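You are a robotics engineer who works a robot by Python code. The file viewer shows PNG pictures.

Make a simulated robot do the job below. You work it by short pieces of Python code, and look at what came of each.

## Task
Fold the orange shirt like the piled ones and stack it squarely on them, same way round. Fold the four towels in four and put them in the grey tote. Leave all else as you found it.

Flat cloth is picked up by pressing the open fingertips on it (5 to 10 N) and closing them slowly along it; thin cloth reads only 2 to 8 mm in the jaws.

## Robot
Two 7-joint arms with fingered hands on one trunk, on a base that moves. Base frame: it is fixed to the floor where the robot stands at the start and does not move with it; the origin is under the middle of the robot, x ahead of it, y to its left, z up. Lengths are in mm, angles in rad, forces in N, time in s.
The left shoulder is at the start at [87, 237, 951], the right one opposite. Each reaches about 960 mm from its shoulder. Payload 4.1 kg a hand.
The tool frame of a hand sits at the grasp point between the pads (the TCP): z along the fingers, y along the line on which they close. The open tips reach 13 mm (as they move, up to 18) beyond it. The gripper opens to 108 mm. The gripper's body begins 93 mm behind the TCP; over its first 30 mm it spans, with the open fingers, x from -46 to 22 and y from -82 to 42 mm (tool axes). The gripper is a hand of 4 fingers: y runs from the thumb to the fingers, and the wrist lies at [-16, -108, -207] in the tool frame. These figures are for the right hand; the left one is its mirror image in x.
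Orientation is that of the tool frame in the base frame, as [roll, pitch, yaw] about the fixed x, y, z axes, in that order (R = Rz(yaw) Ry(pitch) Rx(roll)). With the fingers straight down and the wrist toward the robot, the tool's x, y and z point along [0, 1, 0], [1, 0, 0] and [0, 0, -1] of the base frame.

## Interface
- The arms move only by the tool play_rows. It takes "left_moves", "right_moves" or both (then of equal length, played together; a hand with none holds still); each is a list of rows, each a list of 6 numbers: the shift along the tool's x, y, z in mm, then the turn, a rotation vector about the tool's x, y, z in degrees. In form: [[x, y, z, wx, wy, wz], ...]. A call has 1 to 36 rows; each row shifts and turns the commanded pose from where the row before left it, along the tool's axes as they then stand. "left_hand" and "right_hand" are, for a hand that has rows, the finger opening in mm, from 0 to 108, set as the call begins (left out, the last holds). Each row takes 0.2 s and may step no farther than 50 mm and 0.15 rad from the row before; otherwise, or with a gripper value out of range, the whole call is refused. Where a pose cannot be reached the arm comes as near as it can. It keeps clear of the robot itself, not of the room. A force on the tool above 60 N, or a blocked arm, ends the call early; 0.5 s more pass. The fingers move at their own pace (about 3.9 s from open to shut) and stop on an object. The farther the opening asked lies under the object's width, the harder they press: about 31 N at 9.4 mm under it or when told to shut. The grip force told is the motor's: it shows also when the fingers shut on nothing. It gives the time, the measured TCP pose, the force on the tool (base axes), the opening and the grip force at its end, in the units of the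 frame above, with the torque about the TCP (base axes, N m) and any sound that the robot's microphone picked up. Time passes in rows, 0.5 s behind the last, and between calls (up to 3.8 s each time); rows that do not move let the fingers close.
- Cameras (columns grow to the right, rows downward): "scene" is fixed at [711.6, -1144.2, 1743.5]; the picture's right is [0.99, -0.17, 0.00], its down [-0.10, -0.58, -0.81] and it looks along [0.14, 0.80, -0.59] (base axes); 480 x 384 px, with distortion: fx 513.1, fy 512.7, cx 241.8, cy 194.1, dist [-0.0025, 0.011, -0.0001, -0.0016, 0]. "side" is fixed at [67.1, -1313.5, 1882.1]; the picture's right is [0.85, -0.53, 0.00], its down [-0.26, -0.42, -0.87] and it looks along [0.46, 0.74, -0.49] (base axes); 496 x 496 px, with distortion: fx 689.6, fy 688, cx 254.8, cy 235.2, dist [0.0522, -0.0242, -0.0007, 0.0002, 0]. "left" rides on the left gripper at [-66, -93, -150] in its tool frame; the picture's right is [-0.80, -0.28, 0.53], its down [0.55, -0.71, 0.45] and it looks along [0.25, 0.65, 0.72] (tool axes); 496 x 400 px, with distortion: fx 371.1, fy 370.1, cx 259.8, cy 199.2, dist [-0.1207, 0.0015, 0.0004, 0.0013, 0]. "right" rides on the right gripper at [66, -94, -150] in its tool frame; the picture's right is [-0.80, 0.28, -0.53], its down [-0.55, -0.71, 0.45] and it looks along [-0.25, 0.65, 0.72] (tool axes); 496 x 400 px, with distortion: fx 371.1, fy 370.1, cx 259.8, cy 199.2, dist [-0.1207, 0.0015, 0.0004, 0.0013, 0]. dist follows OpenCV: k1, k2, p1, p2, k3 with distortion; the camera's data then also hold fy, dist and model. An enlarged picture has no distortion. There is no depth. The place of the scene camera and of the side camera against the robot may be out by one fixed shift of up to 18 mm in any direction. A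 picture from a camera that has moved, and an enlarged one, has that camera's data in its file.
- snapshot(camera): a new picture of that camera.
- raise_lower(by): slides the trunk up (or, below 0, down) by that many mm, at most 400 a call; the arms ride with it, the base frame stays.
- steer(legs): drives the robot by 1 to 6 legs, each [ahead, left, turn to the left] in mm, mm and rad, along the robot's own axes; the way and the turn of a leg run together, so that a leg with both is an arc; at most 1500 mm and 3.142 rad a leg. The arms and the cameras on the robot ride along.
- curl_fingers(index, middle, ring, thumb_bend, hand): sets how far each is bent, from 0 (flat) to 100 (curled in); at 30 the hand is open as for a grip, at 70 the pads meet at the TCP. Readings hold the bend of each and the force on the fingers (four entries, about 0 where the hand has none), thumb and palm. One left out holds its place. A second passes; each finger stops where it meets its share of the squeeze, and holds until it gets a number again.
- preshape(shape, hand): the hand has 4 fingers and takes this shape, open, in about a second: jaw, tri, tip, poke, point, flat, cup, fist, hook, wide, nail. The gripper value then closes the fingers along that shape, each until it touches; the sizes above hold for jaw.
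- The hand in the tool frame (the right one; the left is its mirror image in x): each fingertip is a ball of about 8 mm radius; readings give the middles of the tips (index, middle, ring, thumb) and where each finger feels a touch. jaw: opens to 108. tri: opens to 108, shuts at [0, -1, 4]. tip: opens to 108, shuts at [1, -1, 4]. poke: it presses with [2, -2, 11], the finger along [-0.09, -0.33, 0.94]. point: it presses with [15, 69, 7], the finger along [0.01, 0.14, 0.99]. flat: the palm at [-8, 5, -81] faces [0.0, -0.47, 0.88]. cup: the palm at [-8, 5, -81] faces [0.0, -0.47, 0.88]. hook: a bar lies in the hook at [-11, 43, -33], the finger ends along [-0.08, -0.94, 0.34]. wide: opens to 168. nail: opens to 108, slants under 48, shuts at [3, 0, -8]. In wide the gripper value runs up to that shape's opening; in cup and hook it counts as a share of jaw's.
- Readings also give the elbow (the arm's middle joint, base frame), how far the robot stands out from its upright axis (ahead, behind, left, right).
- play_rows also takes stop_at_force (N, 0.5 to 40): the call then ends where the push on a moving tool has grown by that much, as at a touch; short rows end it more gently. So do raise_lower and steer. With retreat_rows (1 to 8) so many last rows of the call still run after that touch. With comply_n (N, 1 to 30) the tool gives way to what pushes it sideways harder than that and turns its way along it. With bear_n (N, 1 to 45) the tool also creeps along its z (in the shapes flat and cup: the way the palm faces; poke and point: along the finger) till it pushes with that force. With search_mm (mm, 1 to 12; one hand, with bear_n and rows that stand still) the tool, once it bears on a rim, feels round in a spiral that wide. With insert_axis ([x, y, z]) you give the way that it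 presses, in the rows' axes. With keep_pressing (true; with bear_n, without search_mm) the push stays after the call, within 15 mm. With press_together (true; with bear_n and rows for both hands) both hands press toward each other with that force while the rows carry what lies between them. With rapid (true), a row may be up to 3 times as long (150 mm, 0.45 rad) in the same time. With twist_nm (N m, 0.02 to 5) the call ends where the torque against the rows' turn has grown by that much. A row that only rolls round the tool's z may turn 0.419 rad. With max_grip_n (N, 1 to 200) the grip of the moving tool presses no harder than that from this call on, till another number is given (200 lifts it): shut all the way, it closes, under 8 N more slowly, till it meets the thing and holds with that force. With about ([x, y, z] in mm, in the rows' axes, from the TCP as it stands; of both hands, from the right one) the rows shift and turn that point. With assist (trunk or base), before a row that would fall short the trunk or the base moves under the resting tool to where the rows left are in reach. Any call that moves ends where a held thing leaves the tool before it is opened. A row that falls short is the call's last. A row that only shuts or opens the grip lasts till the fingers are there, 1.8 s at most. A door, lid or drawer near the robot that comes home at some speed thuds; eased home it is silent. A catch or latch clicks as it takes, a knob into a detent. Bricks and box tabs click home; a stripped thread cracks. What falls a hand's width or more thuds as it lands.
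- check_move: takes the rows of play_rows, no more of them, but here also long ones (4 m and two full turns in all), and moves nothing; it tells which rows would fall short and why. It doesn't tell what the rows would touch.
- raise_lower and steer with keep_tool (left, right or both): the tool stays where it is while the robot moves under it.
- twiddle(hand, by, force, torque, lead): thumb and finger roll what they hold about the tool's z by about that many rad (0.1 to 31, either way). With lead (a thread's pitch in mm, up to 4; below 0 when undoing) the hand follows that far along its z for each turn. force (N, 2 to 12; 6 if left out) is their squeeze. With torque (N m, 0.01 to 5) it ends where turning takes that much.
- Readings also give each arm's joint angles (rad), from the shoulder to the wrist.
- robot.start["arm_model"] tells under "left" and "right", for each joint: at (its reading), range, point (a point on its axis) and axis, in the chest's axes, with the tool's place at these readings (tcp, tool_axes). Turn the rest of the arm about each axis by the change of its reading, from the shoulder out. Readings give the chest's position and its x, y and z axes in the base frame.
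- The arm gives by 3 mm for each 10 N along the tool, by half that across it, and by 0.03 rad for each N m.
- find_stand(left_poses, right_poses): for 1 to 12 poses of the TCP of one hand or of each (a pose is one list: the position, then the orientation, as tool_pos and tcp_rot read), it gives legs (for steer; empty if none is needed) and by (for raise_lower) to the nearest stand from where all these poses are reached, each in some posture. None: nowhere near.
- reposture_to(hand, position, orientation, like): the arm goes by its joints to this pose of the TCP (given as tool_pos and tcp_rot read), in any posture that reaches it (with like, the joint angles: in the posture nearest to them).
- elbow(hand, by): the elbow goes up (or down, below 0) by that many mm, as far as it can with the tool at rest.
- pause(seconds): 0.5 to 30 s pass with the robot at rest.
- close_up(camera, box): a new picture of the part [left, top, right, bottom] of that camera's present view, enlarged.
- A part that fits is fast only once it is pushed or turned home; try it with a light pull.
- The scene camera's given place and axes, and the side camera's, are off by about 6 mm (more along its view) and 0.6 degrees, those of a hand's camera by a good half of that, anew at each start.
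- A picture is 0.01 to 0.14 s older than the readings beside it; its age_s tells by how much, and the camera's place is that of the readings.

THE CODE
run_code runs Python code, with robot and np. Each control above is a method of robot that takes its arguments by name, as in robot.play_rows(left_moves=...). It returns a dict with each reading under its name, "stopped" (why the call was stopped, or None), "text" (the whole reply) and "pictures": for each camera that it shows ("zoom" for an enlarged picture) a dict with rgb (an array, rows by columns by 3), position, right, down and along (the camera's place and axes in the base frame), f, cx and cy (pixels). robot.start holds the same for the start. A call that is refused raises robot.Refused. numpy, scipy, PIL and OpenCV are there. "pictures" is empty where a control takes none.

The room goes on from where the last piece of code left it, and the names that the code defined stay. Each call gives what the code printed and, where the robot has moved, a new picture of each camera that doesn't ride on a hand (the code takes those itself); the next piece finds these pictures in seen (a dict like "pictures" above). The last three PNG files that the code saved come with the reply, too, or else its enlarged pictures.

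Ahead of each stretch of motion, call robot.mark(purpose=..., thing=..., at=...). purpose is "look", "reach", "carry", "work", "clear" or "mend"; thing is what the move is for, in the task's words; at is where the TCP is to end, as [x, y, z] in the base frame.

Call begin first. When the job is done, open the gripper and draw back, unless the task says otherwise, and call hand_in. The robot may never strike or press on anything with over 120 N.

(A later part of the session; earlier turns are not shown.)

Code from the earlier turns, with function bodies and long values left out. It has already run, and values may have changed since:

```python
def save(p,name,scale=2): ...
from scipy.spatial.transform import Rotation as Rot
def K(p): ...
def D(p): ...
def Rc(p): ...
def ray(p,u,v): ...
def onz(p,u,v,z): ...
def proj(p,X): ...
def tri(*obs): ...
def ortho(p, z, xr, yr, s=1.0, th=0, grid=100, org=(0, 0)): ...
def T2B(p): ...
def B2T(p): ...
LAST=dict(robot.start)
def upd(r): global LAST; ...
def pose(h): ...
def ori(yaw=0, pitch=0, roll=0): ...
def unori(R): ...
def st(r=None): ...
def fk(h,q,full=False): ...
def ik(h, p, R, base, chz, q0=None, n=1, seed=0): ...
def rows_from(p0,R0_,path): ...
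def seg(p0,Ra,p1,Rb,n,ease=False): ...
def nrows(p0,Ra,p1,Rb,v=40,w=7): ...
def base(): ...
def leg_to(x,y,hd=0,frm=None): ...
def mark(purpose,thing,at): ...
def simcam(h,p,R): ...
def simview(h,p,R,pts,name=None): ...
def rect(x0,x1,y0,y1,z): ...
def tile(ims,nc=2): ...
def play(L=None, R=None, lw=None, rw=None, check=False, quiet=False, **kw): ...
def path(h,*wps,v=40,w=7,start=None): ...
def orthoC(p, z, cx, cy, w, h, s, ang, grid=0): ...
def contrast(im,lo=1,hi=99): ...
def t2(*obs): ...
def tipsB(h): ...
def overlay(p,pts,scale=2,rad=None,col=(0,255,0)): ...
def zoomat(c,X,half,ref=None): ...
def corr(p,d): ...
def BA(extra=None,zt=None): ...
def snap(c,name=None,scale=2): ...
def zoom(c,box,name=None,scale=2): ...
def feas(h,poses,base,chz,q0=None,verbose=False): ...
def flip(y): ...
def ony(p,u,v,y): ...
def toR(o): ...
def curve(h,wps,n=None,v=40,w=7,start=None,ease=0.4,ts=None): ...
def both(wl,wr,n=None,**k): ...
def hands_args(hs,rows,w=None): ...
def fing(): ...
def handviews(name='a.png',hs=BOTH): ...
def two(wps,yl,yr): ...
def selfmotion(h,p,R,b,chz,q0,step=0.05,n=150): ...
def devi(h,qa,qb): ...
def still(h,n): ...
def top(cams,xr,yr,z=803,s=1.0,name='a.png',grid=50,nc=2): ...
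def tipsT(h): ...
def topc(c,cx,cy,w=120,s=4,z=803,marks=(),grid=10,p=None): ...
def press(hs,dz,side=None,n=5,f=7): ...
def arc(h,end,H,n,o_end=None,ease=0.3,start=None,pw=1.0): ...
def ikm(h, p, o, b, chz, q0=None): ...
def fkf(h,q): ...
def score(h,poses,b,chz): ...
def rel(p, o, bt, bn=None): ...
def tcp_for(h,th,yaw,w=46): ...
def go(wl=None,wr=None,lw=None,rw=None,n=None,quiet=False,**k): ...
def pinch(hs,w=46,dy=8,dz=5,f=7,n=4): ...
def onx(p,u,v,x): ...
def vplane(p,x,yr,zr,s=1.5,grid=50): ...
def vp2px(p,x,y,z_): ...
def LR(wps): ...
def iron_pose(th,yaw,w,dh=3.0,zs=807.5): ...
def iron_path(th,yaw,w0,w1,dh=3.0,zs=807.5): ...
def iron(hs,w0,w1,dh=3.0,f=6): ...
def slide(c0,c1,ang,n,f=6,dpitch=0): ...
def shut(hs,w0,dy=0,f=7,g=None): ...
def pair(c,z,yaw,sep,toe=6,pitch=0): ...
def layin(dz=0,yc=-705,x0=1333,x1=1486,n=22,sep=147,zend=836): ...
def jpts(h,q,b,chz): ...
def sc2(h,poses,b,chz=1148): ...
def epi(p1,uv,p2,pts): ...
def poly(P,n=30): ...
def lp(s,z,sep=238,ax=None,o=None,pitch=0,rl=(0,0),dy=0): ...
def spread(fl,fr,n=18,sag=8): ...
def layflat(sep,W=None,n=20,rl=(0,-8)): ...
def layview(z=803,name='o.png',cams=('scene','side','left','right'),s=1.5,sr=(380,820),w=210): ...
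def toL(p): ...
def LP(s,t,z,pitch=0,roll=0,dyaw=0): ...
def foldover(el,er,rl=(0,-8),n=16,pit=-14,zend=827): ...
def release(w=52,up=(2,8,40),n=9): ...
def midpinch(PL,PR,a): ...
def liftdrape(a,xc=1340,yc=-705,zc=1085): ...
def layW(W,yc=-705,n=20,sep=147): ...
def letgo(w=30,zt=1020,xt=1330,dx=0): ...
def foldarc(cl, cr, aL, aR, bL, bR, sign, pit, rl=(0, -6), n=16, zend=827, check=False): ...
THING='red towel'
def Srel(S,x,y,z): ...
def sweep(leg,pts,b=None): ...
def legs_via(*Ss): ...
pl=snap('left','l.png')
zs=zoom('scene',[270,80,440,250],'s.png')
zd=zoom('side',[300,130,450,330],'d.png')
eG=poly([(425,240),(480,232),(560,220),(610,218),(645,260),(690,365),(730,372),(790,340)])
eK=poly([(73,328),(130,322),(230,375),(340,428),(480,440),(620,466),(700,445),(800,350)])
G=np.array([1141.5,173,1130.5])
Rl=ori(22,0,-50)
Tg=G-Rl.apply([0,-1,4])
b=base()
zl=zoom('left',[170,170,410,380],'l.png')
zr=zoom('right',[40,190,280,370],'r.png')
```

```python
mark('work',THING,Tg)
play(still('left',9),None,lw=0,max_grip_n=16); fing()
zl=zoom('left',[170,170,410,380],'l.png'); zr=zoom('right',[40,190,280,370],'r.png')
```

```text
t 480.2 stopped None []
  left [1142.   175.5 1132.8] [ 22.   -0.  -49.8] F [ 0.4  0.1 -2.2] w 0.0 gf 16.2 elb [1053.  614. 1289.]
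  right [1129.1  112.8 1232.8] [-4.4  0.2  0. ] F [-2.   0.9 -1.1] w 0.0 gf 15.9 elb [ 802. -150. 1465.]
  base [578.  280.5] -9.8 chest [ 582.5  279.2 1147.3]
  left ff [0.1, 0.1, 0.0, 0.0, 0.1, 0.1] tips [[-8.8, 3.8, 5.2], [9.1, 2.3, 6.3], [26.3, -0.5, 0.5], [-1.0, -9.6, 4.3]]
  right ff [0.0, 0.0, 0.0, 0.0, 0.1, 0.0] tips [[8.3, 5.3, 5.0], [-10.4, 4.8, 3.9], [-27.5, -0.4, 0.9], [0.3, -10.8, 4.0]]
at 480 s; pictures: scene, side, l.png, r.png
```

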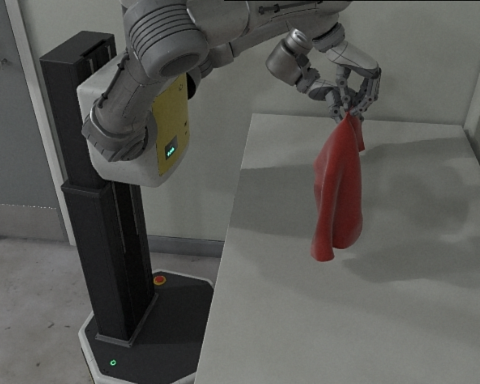

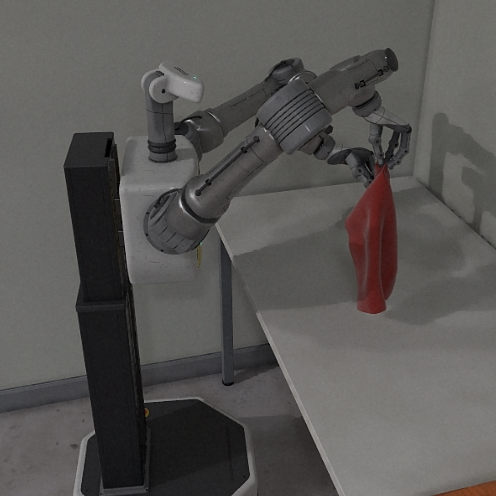

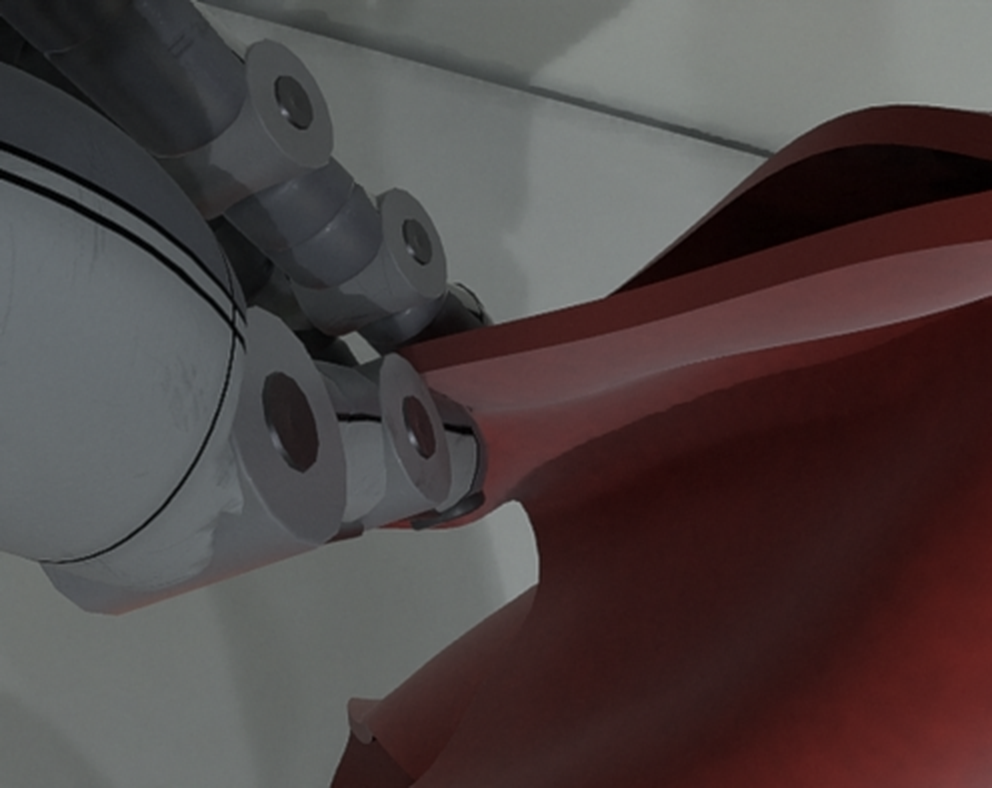

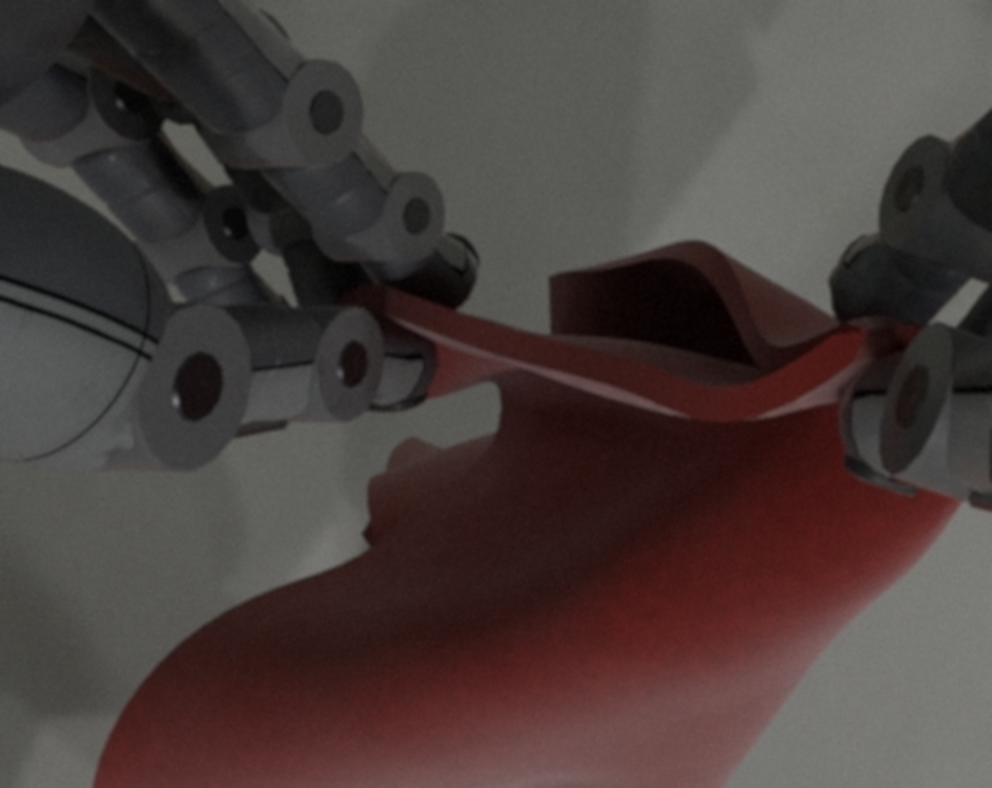

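```python
mark('carry',THING,(1100,300,1268))
go([((1138,212,1172),(15,0,-40)),((1133,226,1232),(6,0,-24))],[((1129,110,1222),(-5,0,8)),((1128,116,1200),(-6,0,20))],n=6)
wl=[((1132,228,1240),(4,0,-20)),((1118,262,1262),(-4,0,-8)),((1100,300,1268),(-10,0,0))]
wr=[((1128,112,1203),(-6,0,22)),((1112,50,1160),(-8,0,35)),((1060,85,1040),(-10,0,50))]
go(wl,wr,rw=70,n=15,ts=[0,.27,.6,1],ease=.2); fing()
robot.pause(seconds=1.0)
pl=snap('left'); pr=snap('right','r.png'); zs=zoom('scene',[240,50,440,220],'s.png'); zd=zoom('side',[275,115,425,265],'d.png')
```

```text
t 481.9 stopped None []
  left [1132.3  225.4 1231.3] [  6.1   0.3 -23.9] F [ 0.6 -2.1 -3.9] w 0.0 gf 15.8 elb [1011.  640. 1357.]
  right [1127.9  115.8 1200.7] [-6.   0.1 20.2] F [-1.9  1.4  1.3] w 0.0 gf 15.5 elb [ 793. -211. 1420.]
  base [578.  280.5] -9.8 chest [ 582.4  278.6 1147.4]
t 486.7 stopped None []
  left [1100.7  300.4 1268.7] [-10.1  -0.4  -0.2] F [ 0.2  0.5 -0.6] w 0.0 gf 16.3 elb [ 986.  655. 1383.]
  right [1060.    85.3 1039.5] [-10.   -0.1  49.7] F [-2.5  0.  -1.6] w 69.9 gf 0.1 elb [ 744. -307. 1301.]
  base [578.  280.5] -9.8 chest [ 581.9  278.8 1147.3]
  left ff [0.0, 0.1, 0.0, 0.0, 0.1, 0.0] tips [[-8.8, 3.8, 5.2], [9.8, 1.7, 5.2], [26.3, -0.5, 0.5], [-1.0, -9.6, 4.3]]
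  right ff [0.1, 0.2, 0.0, 0.0, 0.0, 0.0] tips [[8.8, 41.5, 3.8], [-9.0, 43.2, 4.3], [-27.6, 43.0, 0.4], [-4.1, -43.2, 3.3]]
at 491 s; pictures: scene, side, r.png, s.png, d.png
```

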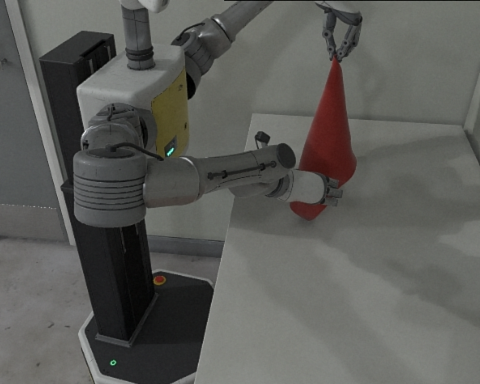

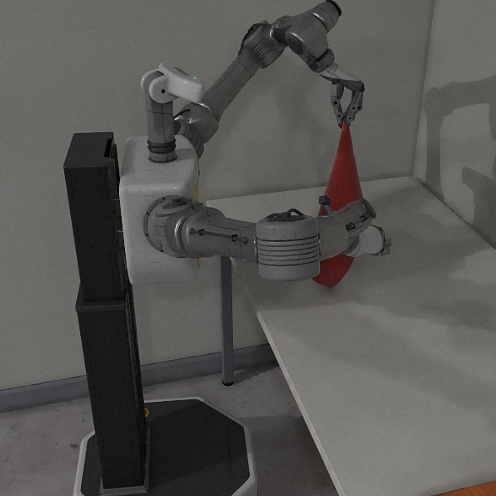

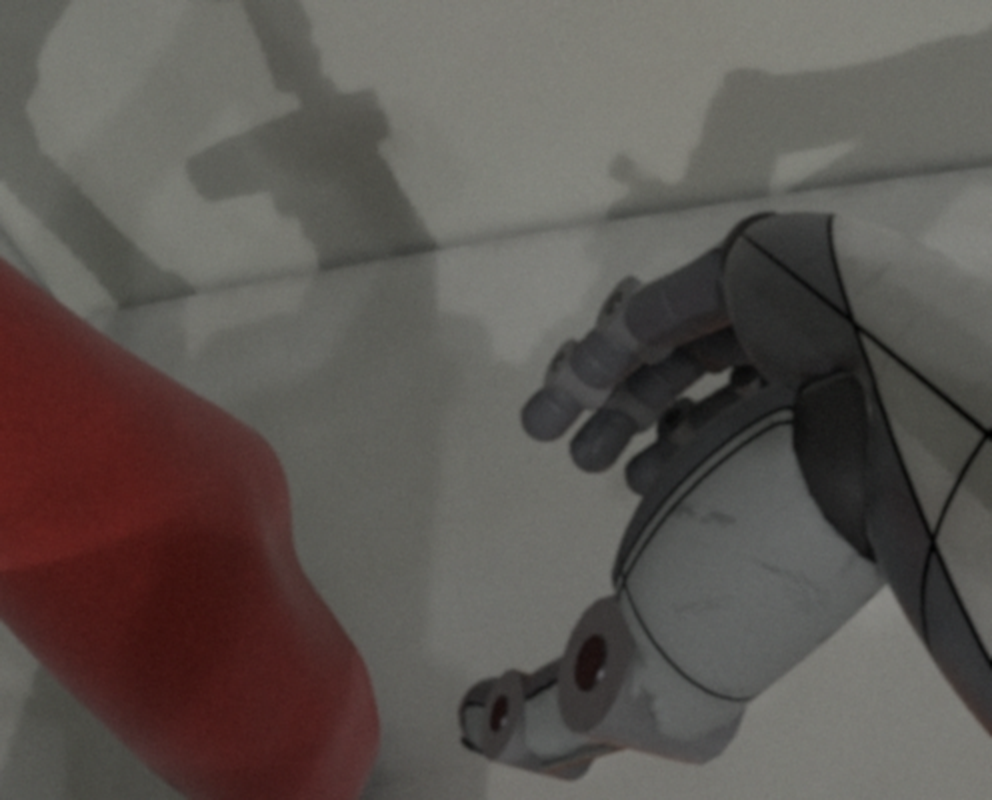

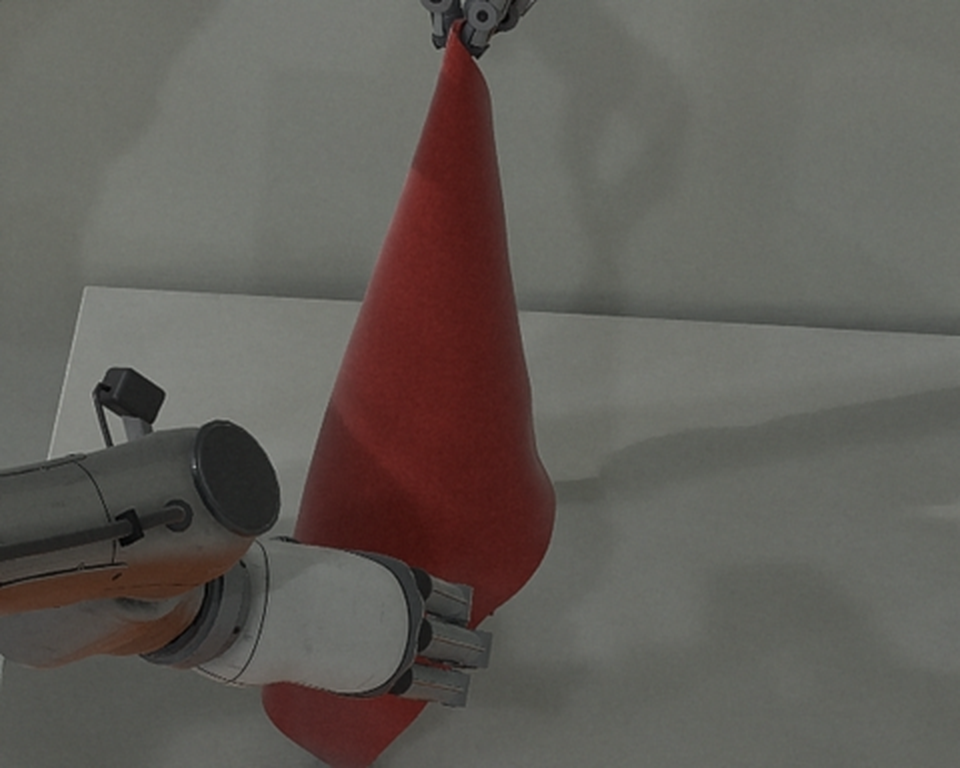

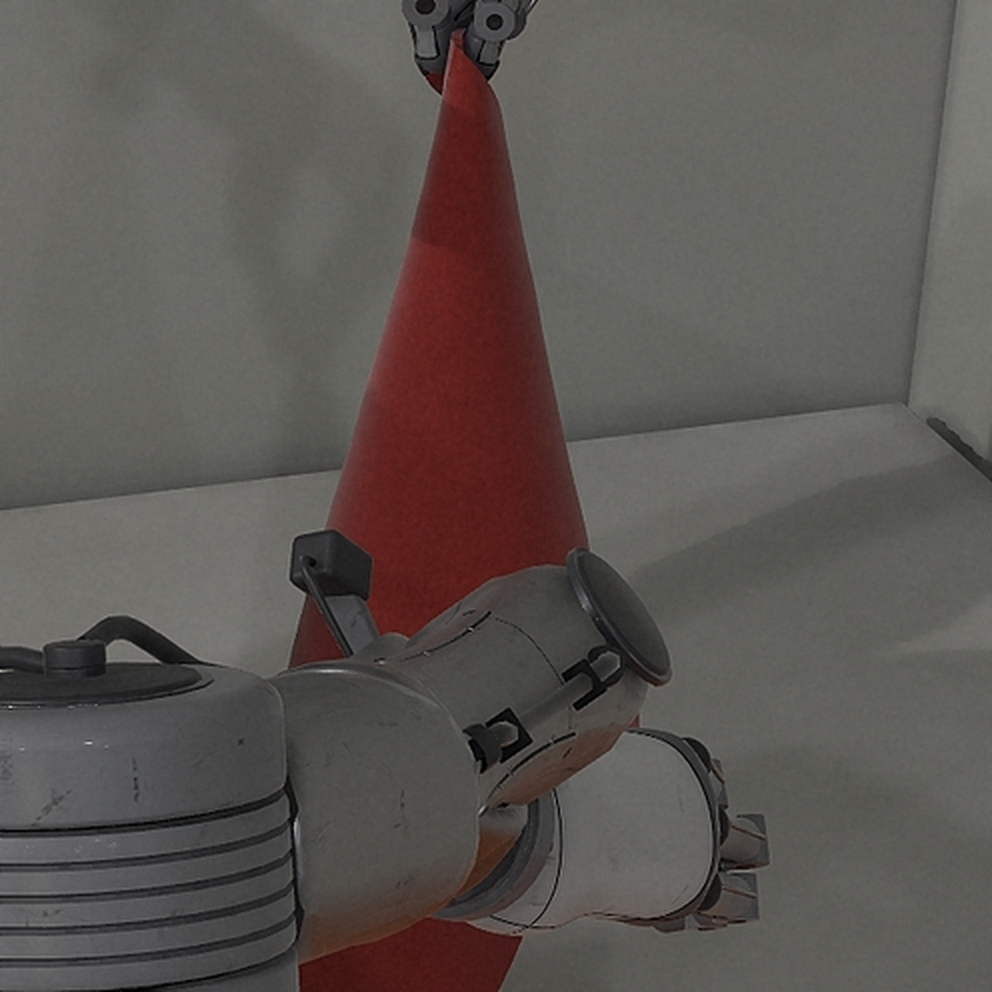

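```python
pl=snap('left','l.png'); zl=zoom('left',[210,230,496,400],'l2.png'); zs=zoom('scene',[310,45,360,95],'s.png')
```

```text
at 497 s; pictures: l.png, l2.png, s.png
```

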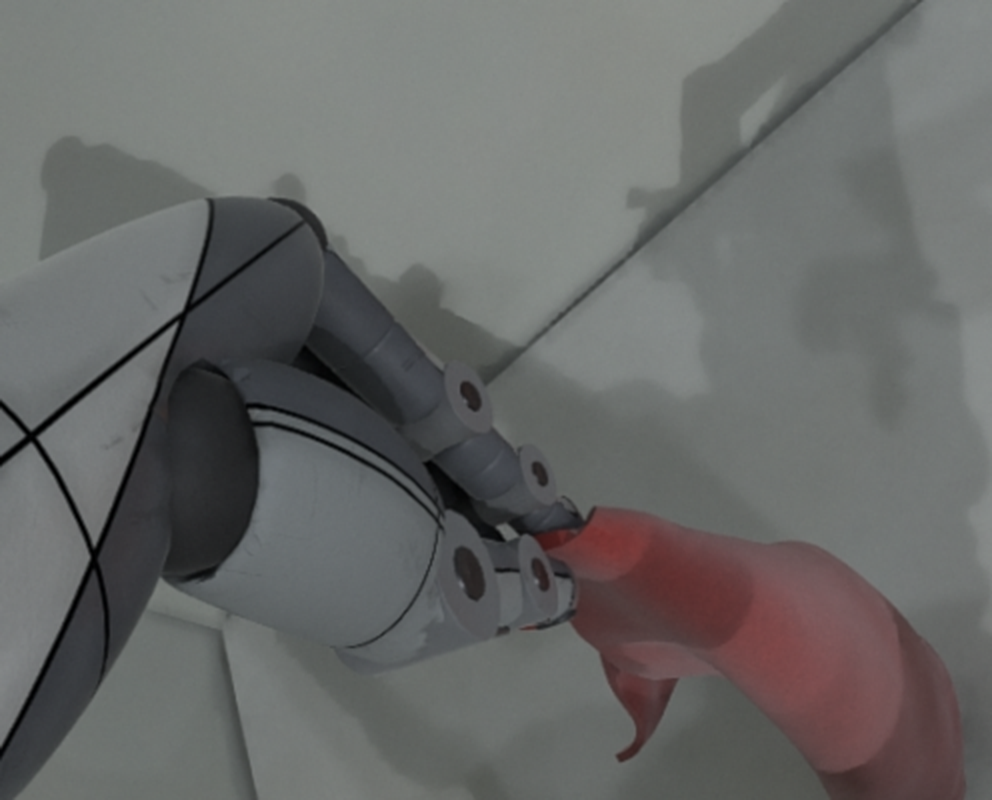

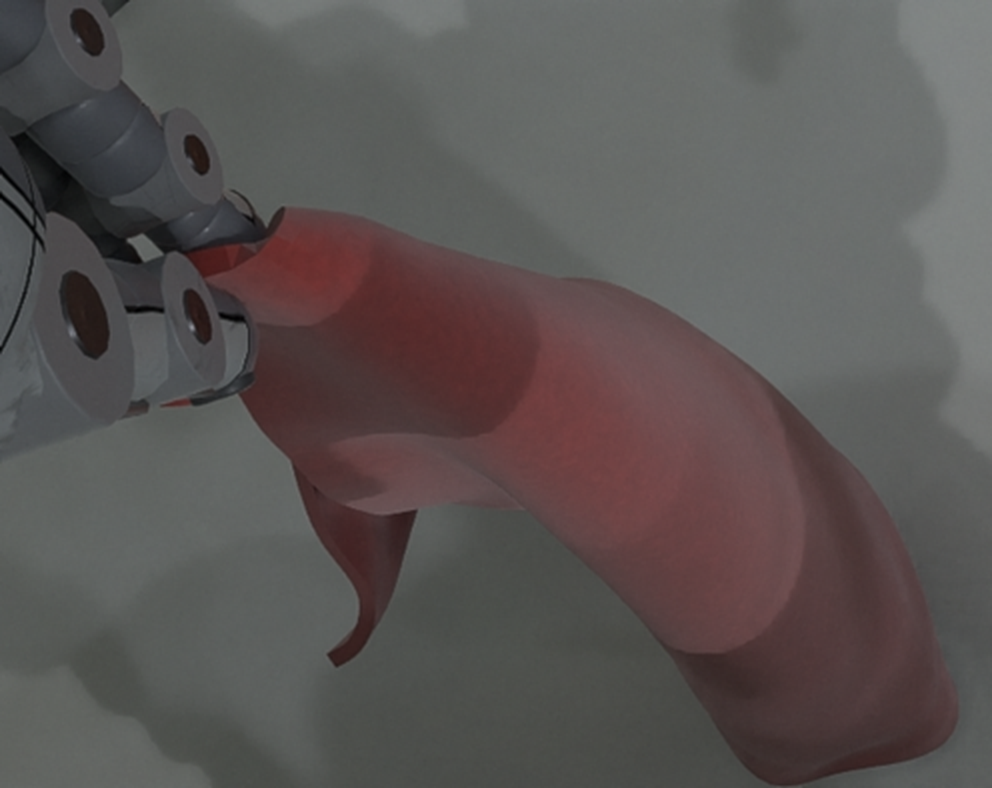

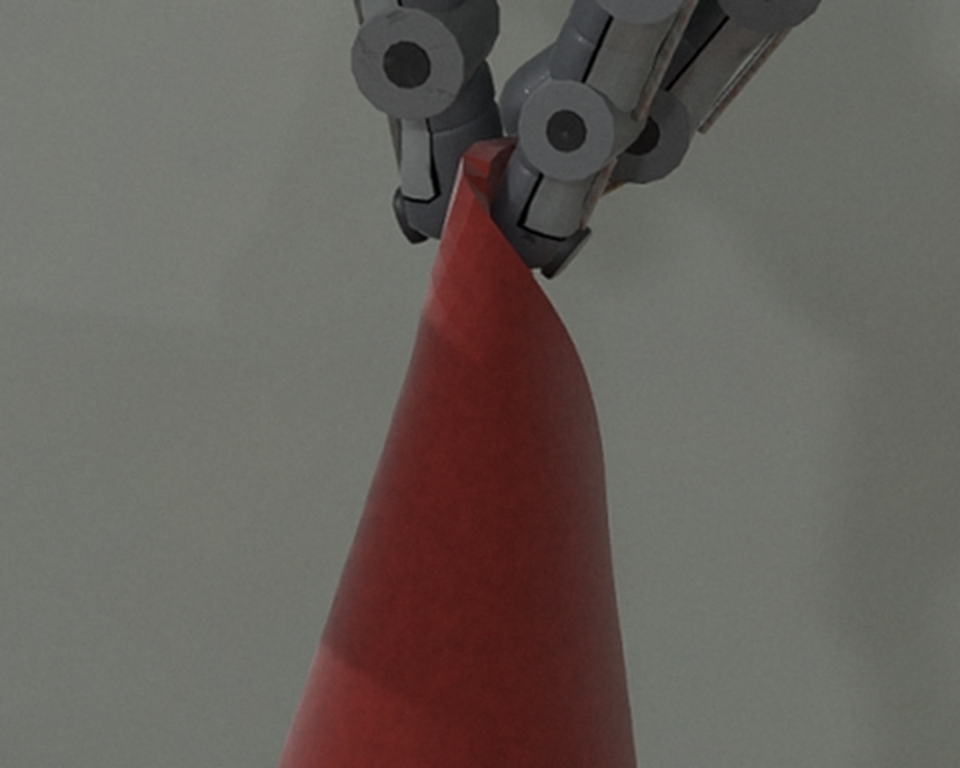

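```python
o,d=ray(zl,335/2,660/2); o=B2T(o); d=B2T(d)/np.linalg.norm(d); P0=pose('left')[0]
for L_ in(250,365):
    ts=np.linspace(100,700,601); X=o+ts[:,None]*d; i=np.argmin(np.abs(np.linalg.norm(X-P0,axis=1)-L_)+1000*(X[:,2]>P0[2])); print(L_,X[i].round(),proj(snap('scene'),T2B(X[i])).round())
zs=zoom('scene',[290,140,370,230],'s.png')
b=base()
for H in[(1100,300,1268),(1080,380,1268),(1040,330,1268)]:
  for yl in(-50,-30,-10,15):
    print(H,yl,[sc2('left',[(H,(yl,pt,rl))],b)[0][0] for pt,rl in[(0,30),(0,45),(0,60),(0,75),(20,60),(-20,60)]])
```

```text
250 [1108.  390. 1036.] [[329. 125.]]
365 [1138.  429.  929.] [[335. 151.]]
(1100, 300, 1268) -50 [0.25, 0.28, 0.34, -1.0, 0.23, -1.0]
(1100, 300, 1268) -30 [0.29, 0.39, 0.37, -1.0, 0.33, 0.18]
(1100, 300, 1268) -10 [0.39, 0.35, 0.3, -1.0, 0.26, 0.27]
(1100, 300, 1268) 15 [0.32, 0.25, 0.18, -1.0, -1.0, 0.14]
(1080, 380, 1268) -50 [0.17, 0.21, 0.25, -1.0, 0.06, -0.03]
(1080, 380, 1268) -30 [0.32, 0.32, 0.32, -1.0, 0.24, 0.19]
(1080, 380, 1268) -10 [0.37, 0.32, 0.28, 0.24, 0.23, 0.3]
(1080, 380, 1268) 15 [0.29, 0.24, 0.19, -1.0, 0.17, 0.17]
(1040, 330, 1268) -50 [0.31, 0.33, 0.27, -1.0, 0.09, 0.11]
(1040, 330, 1268) -30 [0.34, 0.37, 0.31, -1.0, 0.26, 0.28]
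(1040, 330, 1268) -10 [0.35, 0.29, 0.24, -1.0, 0.19, 0.27]
(1040, 330, 1268) 15 [0.27, 0.22, 0.17, -1.0, -1.0, 0.16]
at 497 s; pictures: s.png
```

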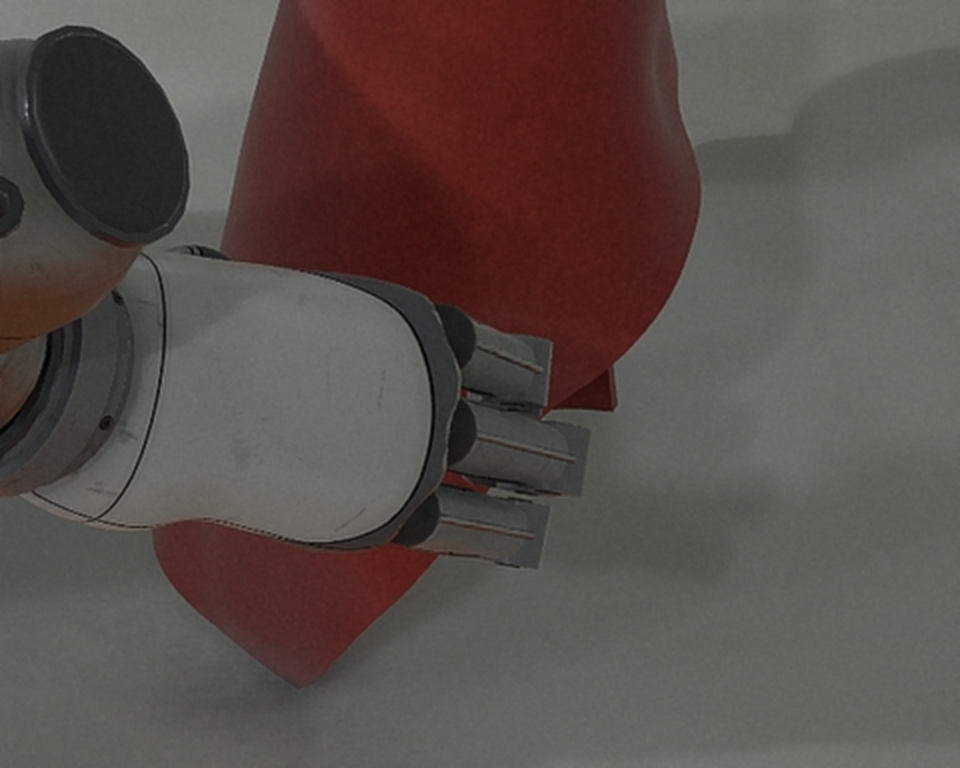

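```python
mark('work',THING,(1090,330,1280))
go([((1090,330,1280),(-25,0,60))],None,n=12,ease=.7); fing()
robot.pause(seconds=1.0)
pl=snap('left','l.png'); pr=snap('right'); zs=zoom('scene',[240,40,440,220],'s.png'); zd=zoom('side',[265,105,425,265],'d.png')
```

```text
t 499.8 stopped None []
  left [1089.5  329.3 1280.4] [-24.9   0.2  60.2] F [0.5 0.8 4.6] w 0.0 gf 15.3 elb [ 898.  534. 1510.]
  right [1059.6   84.6 1039.4] [-10.   -0.1  49.7] F [-2.4  1.2 -1.5] w 69.9 gf 0.1 elb [ 744. -307. 1301.]
  base [578.  280.5] -9.8 chest [ 581.2  277.9 1146.7]
  left ff [0.0, 0.0, 0.0, 0.0, 0.0, 0.0] tips [[-8.8, 3.8, 5.2], [9.8, 1.7, 5.2], [26.3, -0.5, 0.5], [-1.0, -9.6, 4.3]]
  right ff [0.0, 0.0, 0.0, 0.0, 0.1, 0.1] tips [[8.8, 41.5, 3.8], [-9.0, 43.2, 4.3], [-27.6, 43.0, 0.4], [-4.1, -43.2, 3.3]]
at 503 s; pictures: scene, side, l.png, s.png, d.png
```

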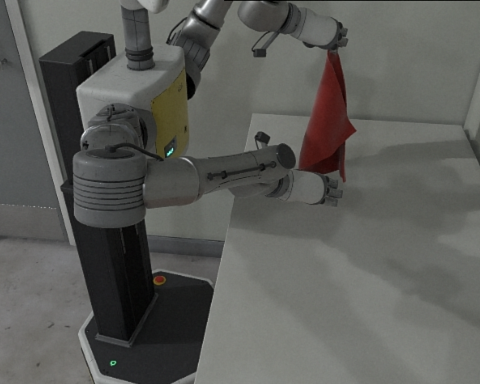

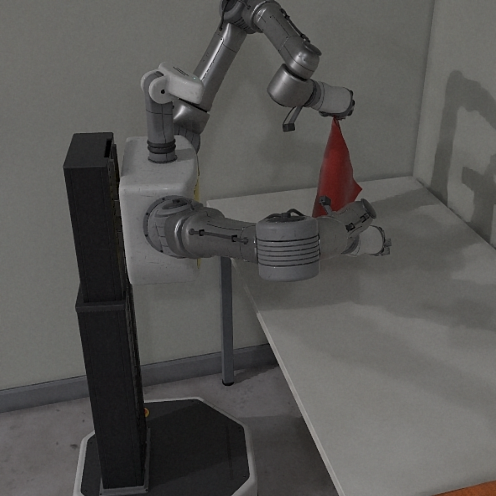

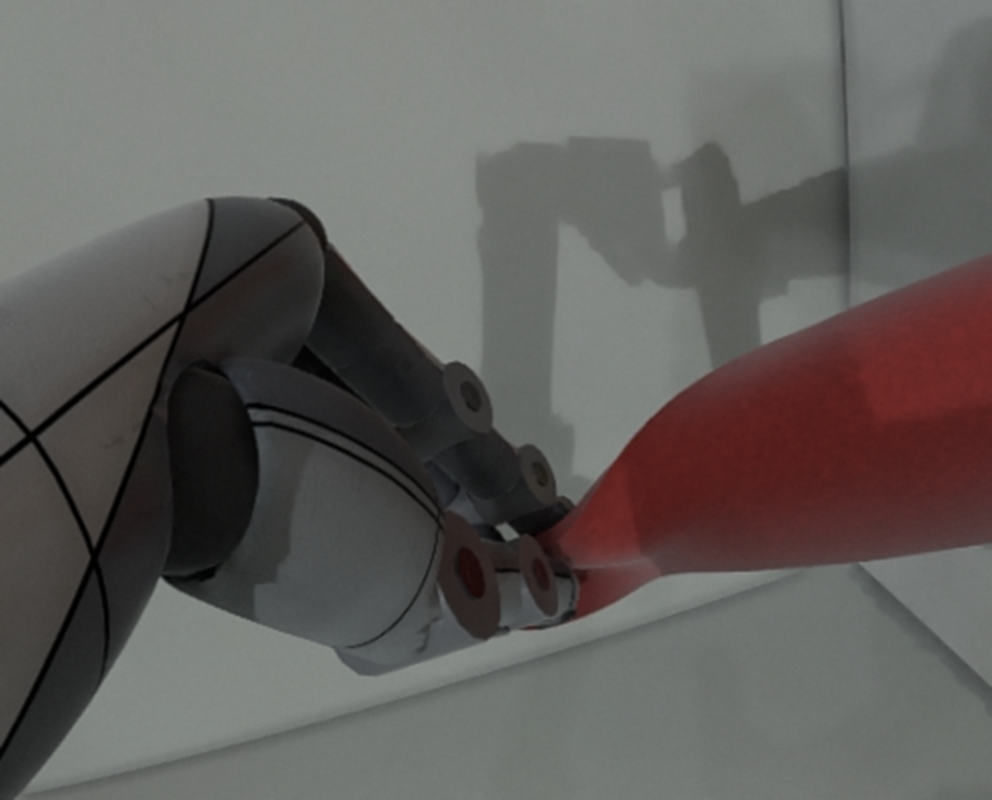

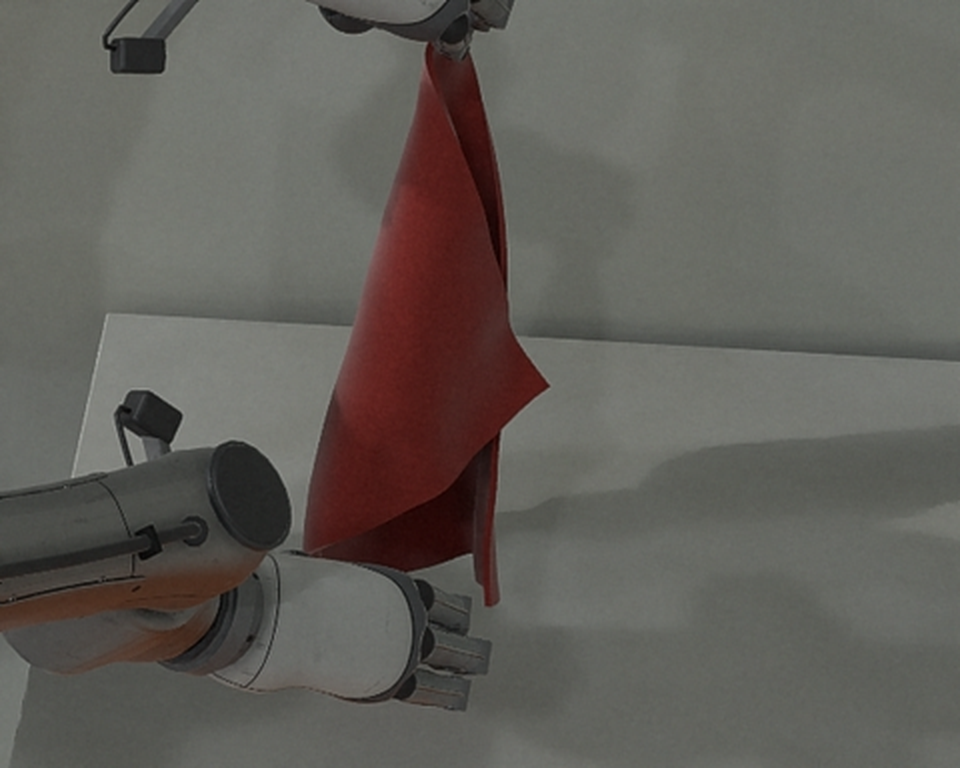

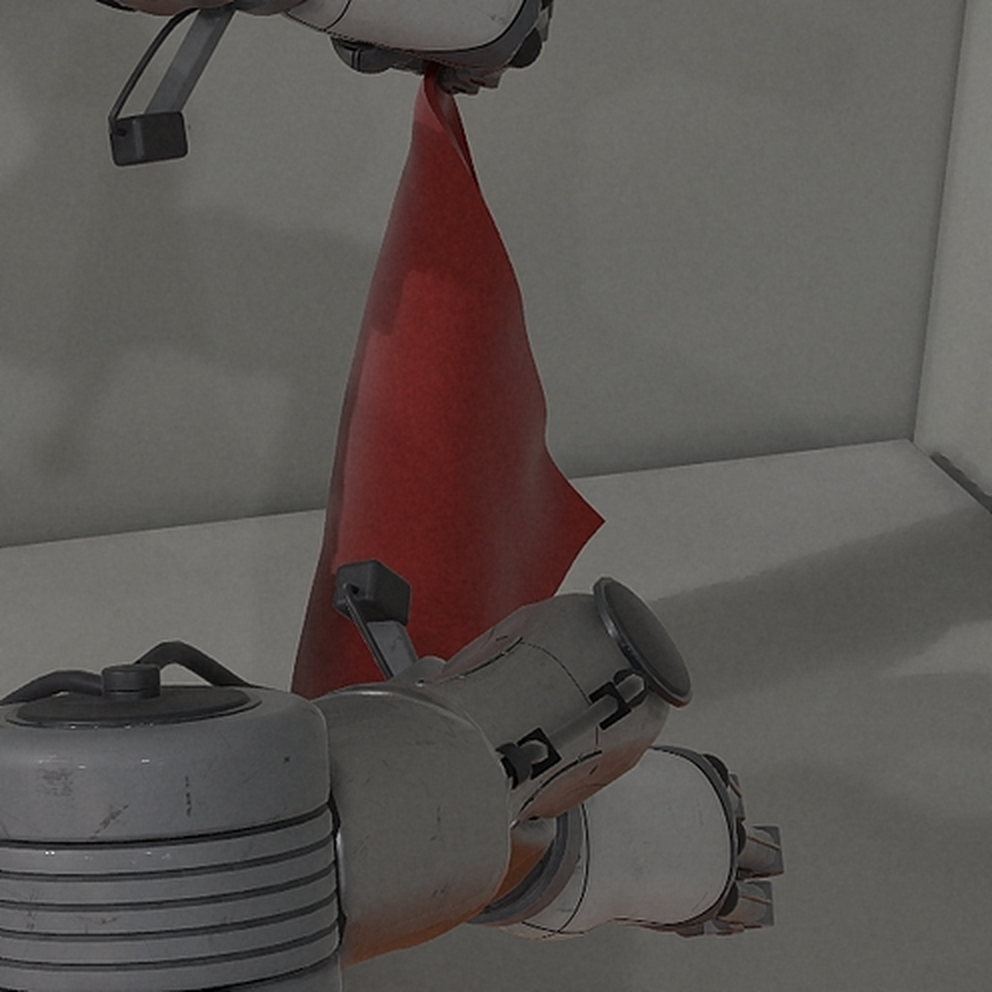

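```python
zr=zoom('right',[0,60,260,400],'r.png')
print('G',t2((zs,550,386),(zd,605,521)),'kink',t2((zs,510,325),(zd,547,450)))
for H in[(1090,330,1280),(1050,320,1280),(1030,340,1280)]:
  print(H,[(yl,rl,sc2('left',[(H,(yl,0,rl))],b)[0][::2]) for yl in(-55,-70,-80) for rl in(50,60)])
print(LAST['left_joint angles'])
```

```text
G (array([1175.7,  320.3, 1060.7]), [0.4, 0.4]) kink (array([1146.8,  324.3, 1097.9]), [1.4, 1.4])
(1090, 330, 1280) [(-55, 50, (0.2, 1.17)), (-55, 60, (0.24, 1.13)), (-70, 50, (-0.03, 1.28)), (-70, 60, (-1.0, 1.29)), (-80, 50, (-1.0, 1.33)), (-80, 60, (-1.0, 1.31))]
(1050, 320, 1280) [(-55, 50, (0.29, 1.12)), (-55, 60, (0.29, 1.08)), (-70, 50, (0.05, 1.27)), (-70, 60, (-1.0, 1.24)), (-80, 50, (-1.0, 1.31)), (-80, 60, (-1.0, 1.28))]
(1030, 340, 1280) [(-55, 50, (0.3, 1.19)), (-55, 60, (0.23, 1.14)), (-70, 50, (0.05, 1.34)), (-70, 60, (-1.0, 1.33)), (-80, 50, (-1.0, 1.36)), (-80, 60, (-1.0, 1.35))]
[2.573, 0.836, -1.773, 1.925, -1.677, 1.761, -2.443]
at 503 s; pictures: r.png
```

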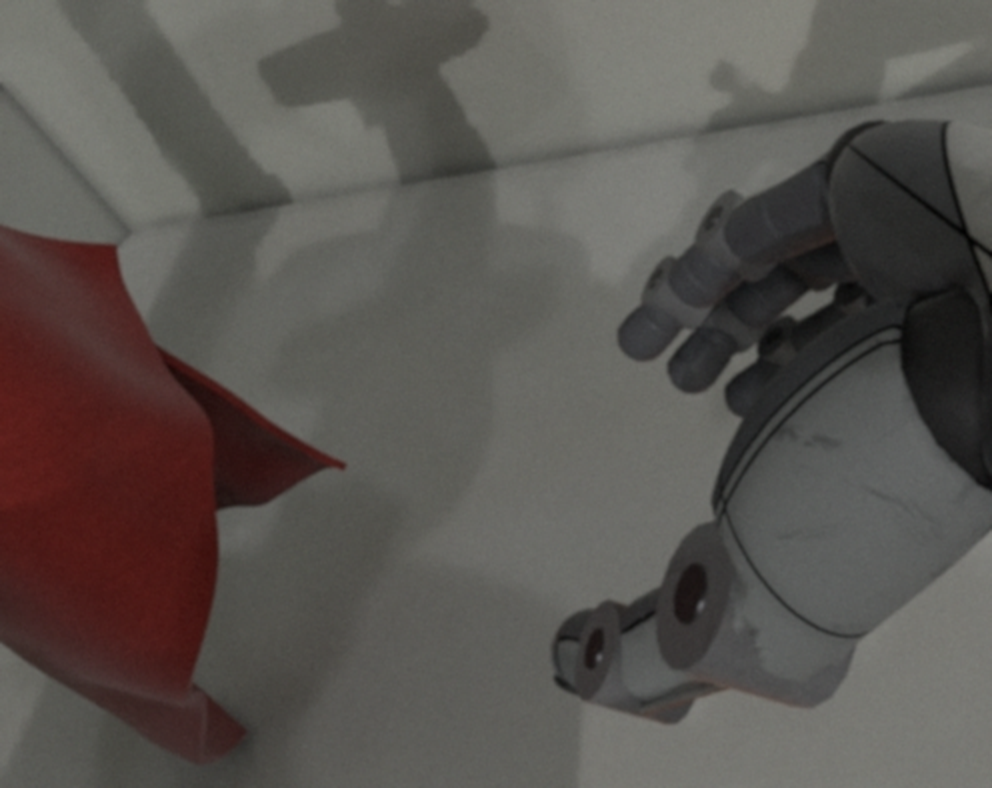

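```python
print('G',t2((zs,550,386),(zd,605,521),(zr,117,245)))
lowr=poly([(117,245),(122,275),(158,345),(205,412),(214,450),(218,560),(205,640),(190,690)])
for uv in[(525,406),(498,434),(470,461),(440,495),(380,525)]: print(uv,epi(zs,uv,zr,lowr))
print('short',epi(zs,(530,355),zr,poly([(117,245),(60,241),(0,226)])))
for yr in(35,45,55):
  print(yr,[sc2('right',[(p_,(yr,0,rl))],b)[0][::2] for p_ in[(1110,270,1065),(1070,270,1065),(1070,230,1065)] for rl in(30,50)])
```

```text
G (array([1175.9,  319.8, 1059.3]), [1.9, 1.0, 2.8])
(525, 406) (0.1, array([1160.5,  307.1, 1053.7]))
(498, 434) (0.1, array([1145.3,  296.5, 1039.1]))
(470, 461) (0.2, array([1128.7,  280.6, 1028.3]))
(440, 495) (0.1, array([1111.7,  266.4, 1011.3]))
(380, 525) (0.1, array([1076.4,  253.3,  995.1]))
short (0.0, array([1162.3,  331.7, 1075.7]))
35 [(0.42, 0.7), (0.33, 0.62), (0.53, 0.75), (0.41, 0.72), (0.45, 0.83), (0.35, 0.76)]
45 [(0.18, 0.53), (0.13, 0.53), (0.28, 0.66), (0.22, 0.58), (0.22, 0.71), (0.18, 0.61)]
55 [(-0.04, 0.4), (0.0, 0.23), (0.09, 0.46), (0.11, 0.28), (0.04, 0.52), (0.08, 0.31)]
at 503 s; pictures: none, as the robot has not moved
```

```python
for H,yl in[((1040,320,1280),-58),((1020,280,1280),-58),((1040,260,1280),-58)]:
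    G=np.array(H)+Rot.from_euler('z',yl+25,degrees=True).apply([86-18,-10-4,-220])
    print(H,sc2('left',[(H,(yl,0,60))],b),G.round())
    for yr in(55,65,75): print('   ',yr,[sc2('right',[(G,(yr,pt,rl))],b)[0][::2] for pt,rl in[(0,0),(0,20),(-15,10),(10,10)]])
```

```text
(1040, 320, 1280) [(0.26, [909, 637, 1470], 1.11)] [1089.  271. 1060.]
    55 [(0.15, 0.73), (0.05, 0.55), (0.08, 0.5), (0.07, 0.73)]
    65 [(-0.14, 0.69), (-0.28, 0.47), (-0.2, 0.47), (-0.27, 0.68)]
    75 [(-0.5, 0.7), (-0.63, 0.43), (-0.55, 0.47), (-0.64, 0.66)]
(1020, 280, 1280) [(0.31, [913, 586, 1488], 0.97)] [1069.  231. 1060.]
    55 [(0.14, 0.83), (0.05, 0.58), (0.09, 0.58), (0.05, 0.79)]
    65 [(-0.16, 0.77), (-0.27, 0.51), (-0.17, 0.53), (-0.3, 0.74)]
    75 [(-0.52, 0.78), (-0.61, 0.45), (-0.52, 0.51), (-0.66, 0.7)]
(1040, 260, 1280) [(0.38, [927, 569, 1482], 0.93)] [1089.  211. 1060.]
    55 [(0.04, 0.83), (-0.06, 0.59), (0.01, 0.6), (-0.07, 0.8)]
    65 [(-0.3, 0.82), (-0.41, 0.54), (-0.32, 0.58), (-0.44, 0.77)]
    75 [(-0.65, 0.83), (-0.75, 0.48), (-0.67, 0.56), (-0.8, 0.74)]
at 503 s; pictures: none, as the robot has not moved
```

```python
H=np.array([1030,305,1280.]); Gp=H+Rot.from_euler('z',-37,degrees=True).apply([86,-10,-220]); Rr=ori(46,-5,15)
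pre=Gp+[20,-45,75]
print(Gp,sc2('left',[(H,(-62,0,60))],b),sc2('right',[(pre,Rr),(Gp,Rr)],b))
mark('reach',THING,pre)
go([((1066,320,1280),(-40,0,60)),(H,(-62,0,60))],[((1095,115,1085),(15,-2,36)),(pre,Rr)],rw=56,n=13,ease=.7)
robot.pause(seconds=0.6)
pl=snap('left'); pr=snap('right','r.png'); zs=zoom('scene',[230,40,410,200],'s.png'); zd=zoom('side',[255,110,405,260],'d.png')
```

```text
[1092.66450363  245.25755291 1060.        ] [(-1.0, [969, 731, 1009], 0.92)] [(0.12, [960, -154, 1160], 0.67), (0.22, [960, -151, 1139], 0.66)]
t 506.0 stopped None []
  left [1029.7  306.8 1279.8] [-61.9   0.4  59.7] F [1.  0.6 3.1] w 0.0 gf 15.4 elb [ 873.  638. 1494.]
  right [1113.5  200.8 1135.2] [46.  -4.8 15. ] F [-1.4 -0.7 -1.7] w 55.9 gf 0.0 elb [ 914. -188. 1299.]
  base [578.  280.5] -9.8 chest [ 581.9  279.1 1147.1]
at 508 s; pictures: scene, side, r.png, s.png, d.png
```

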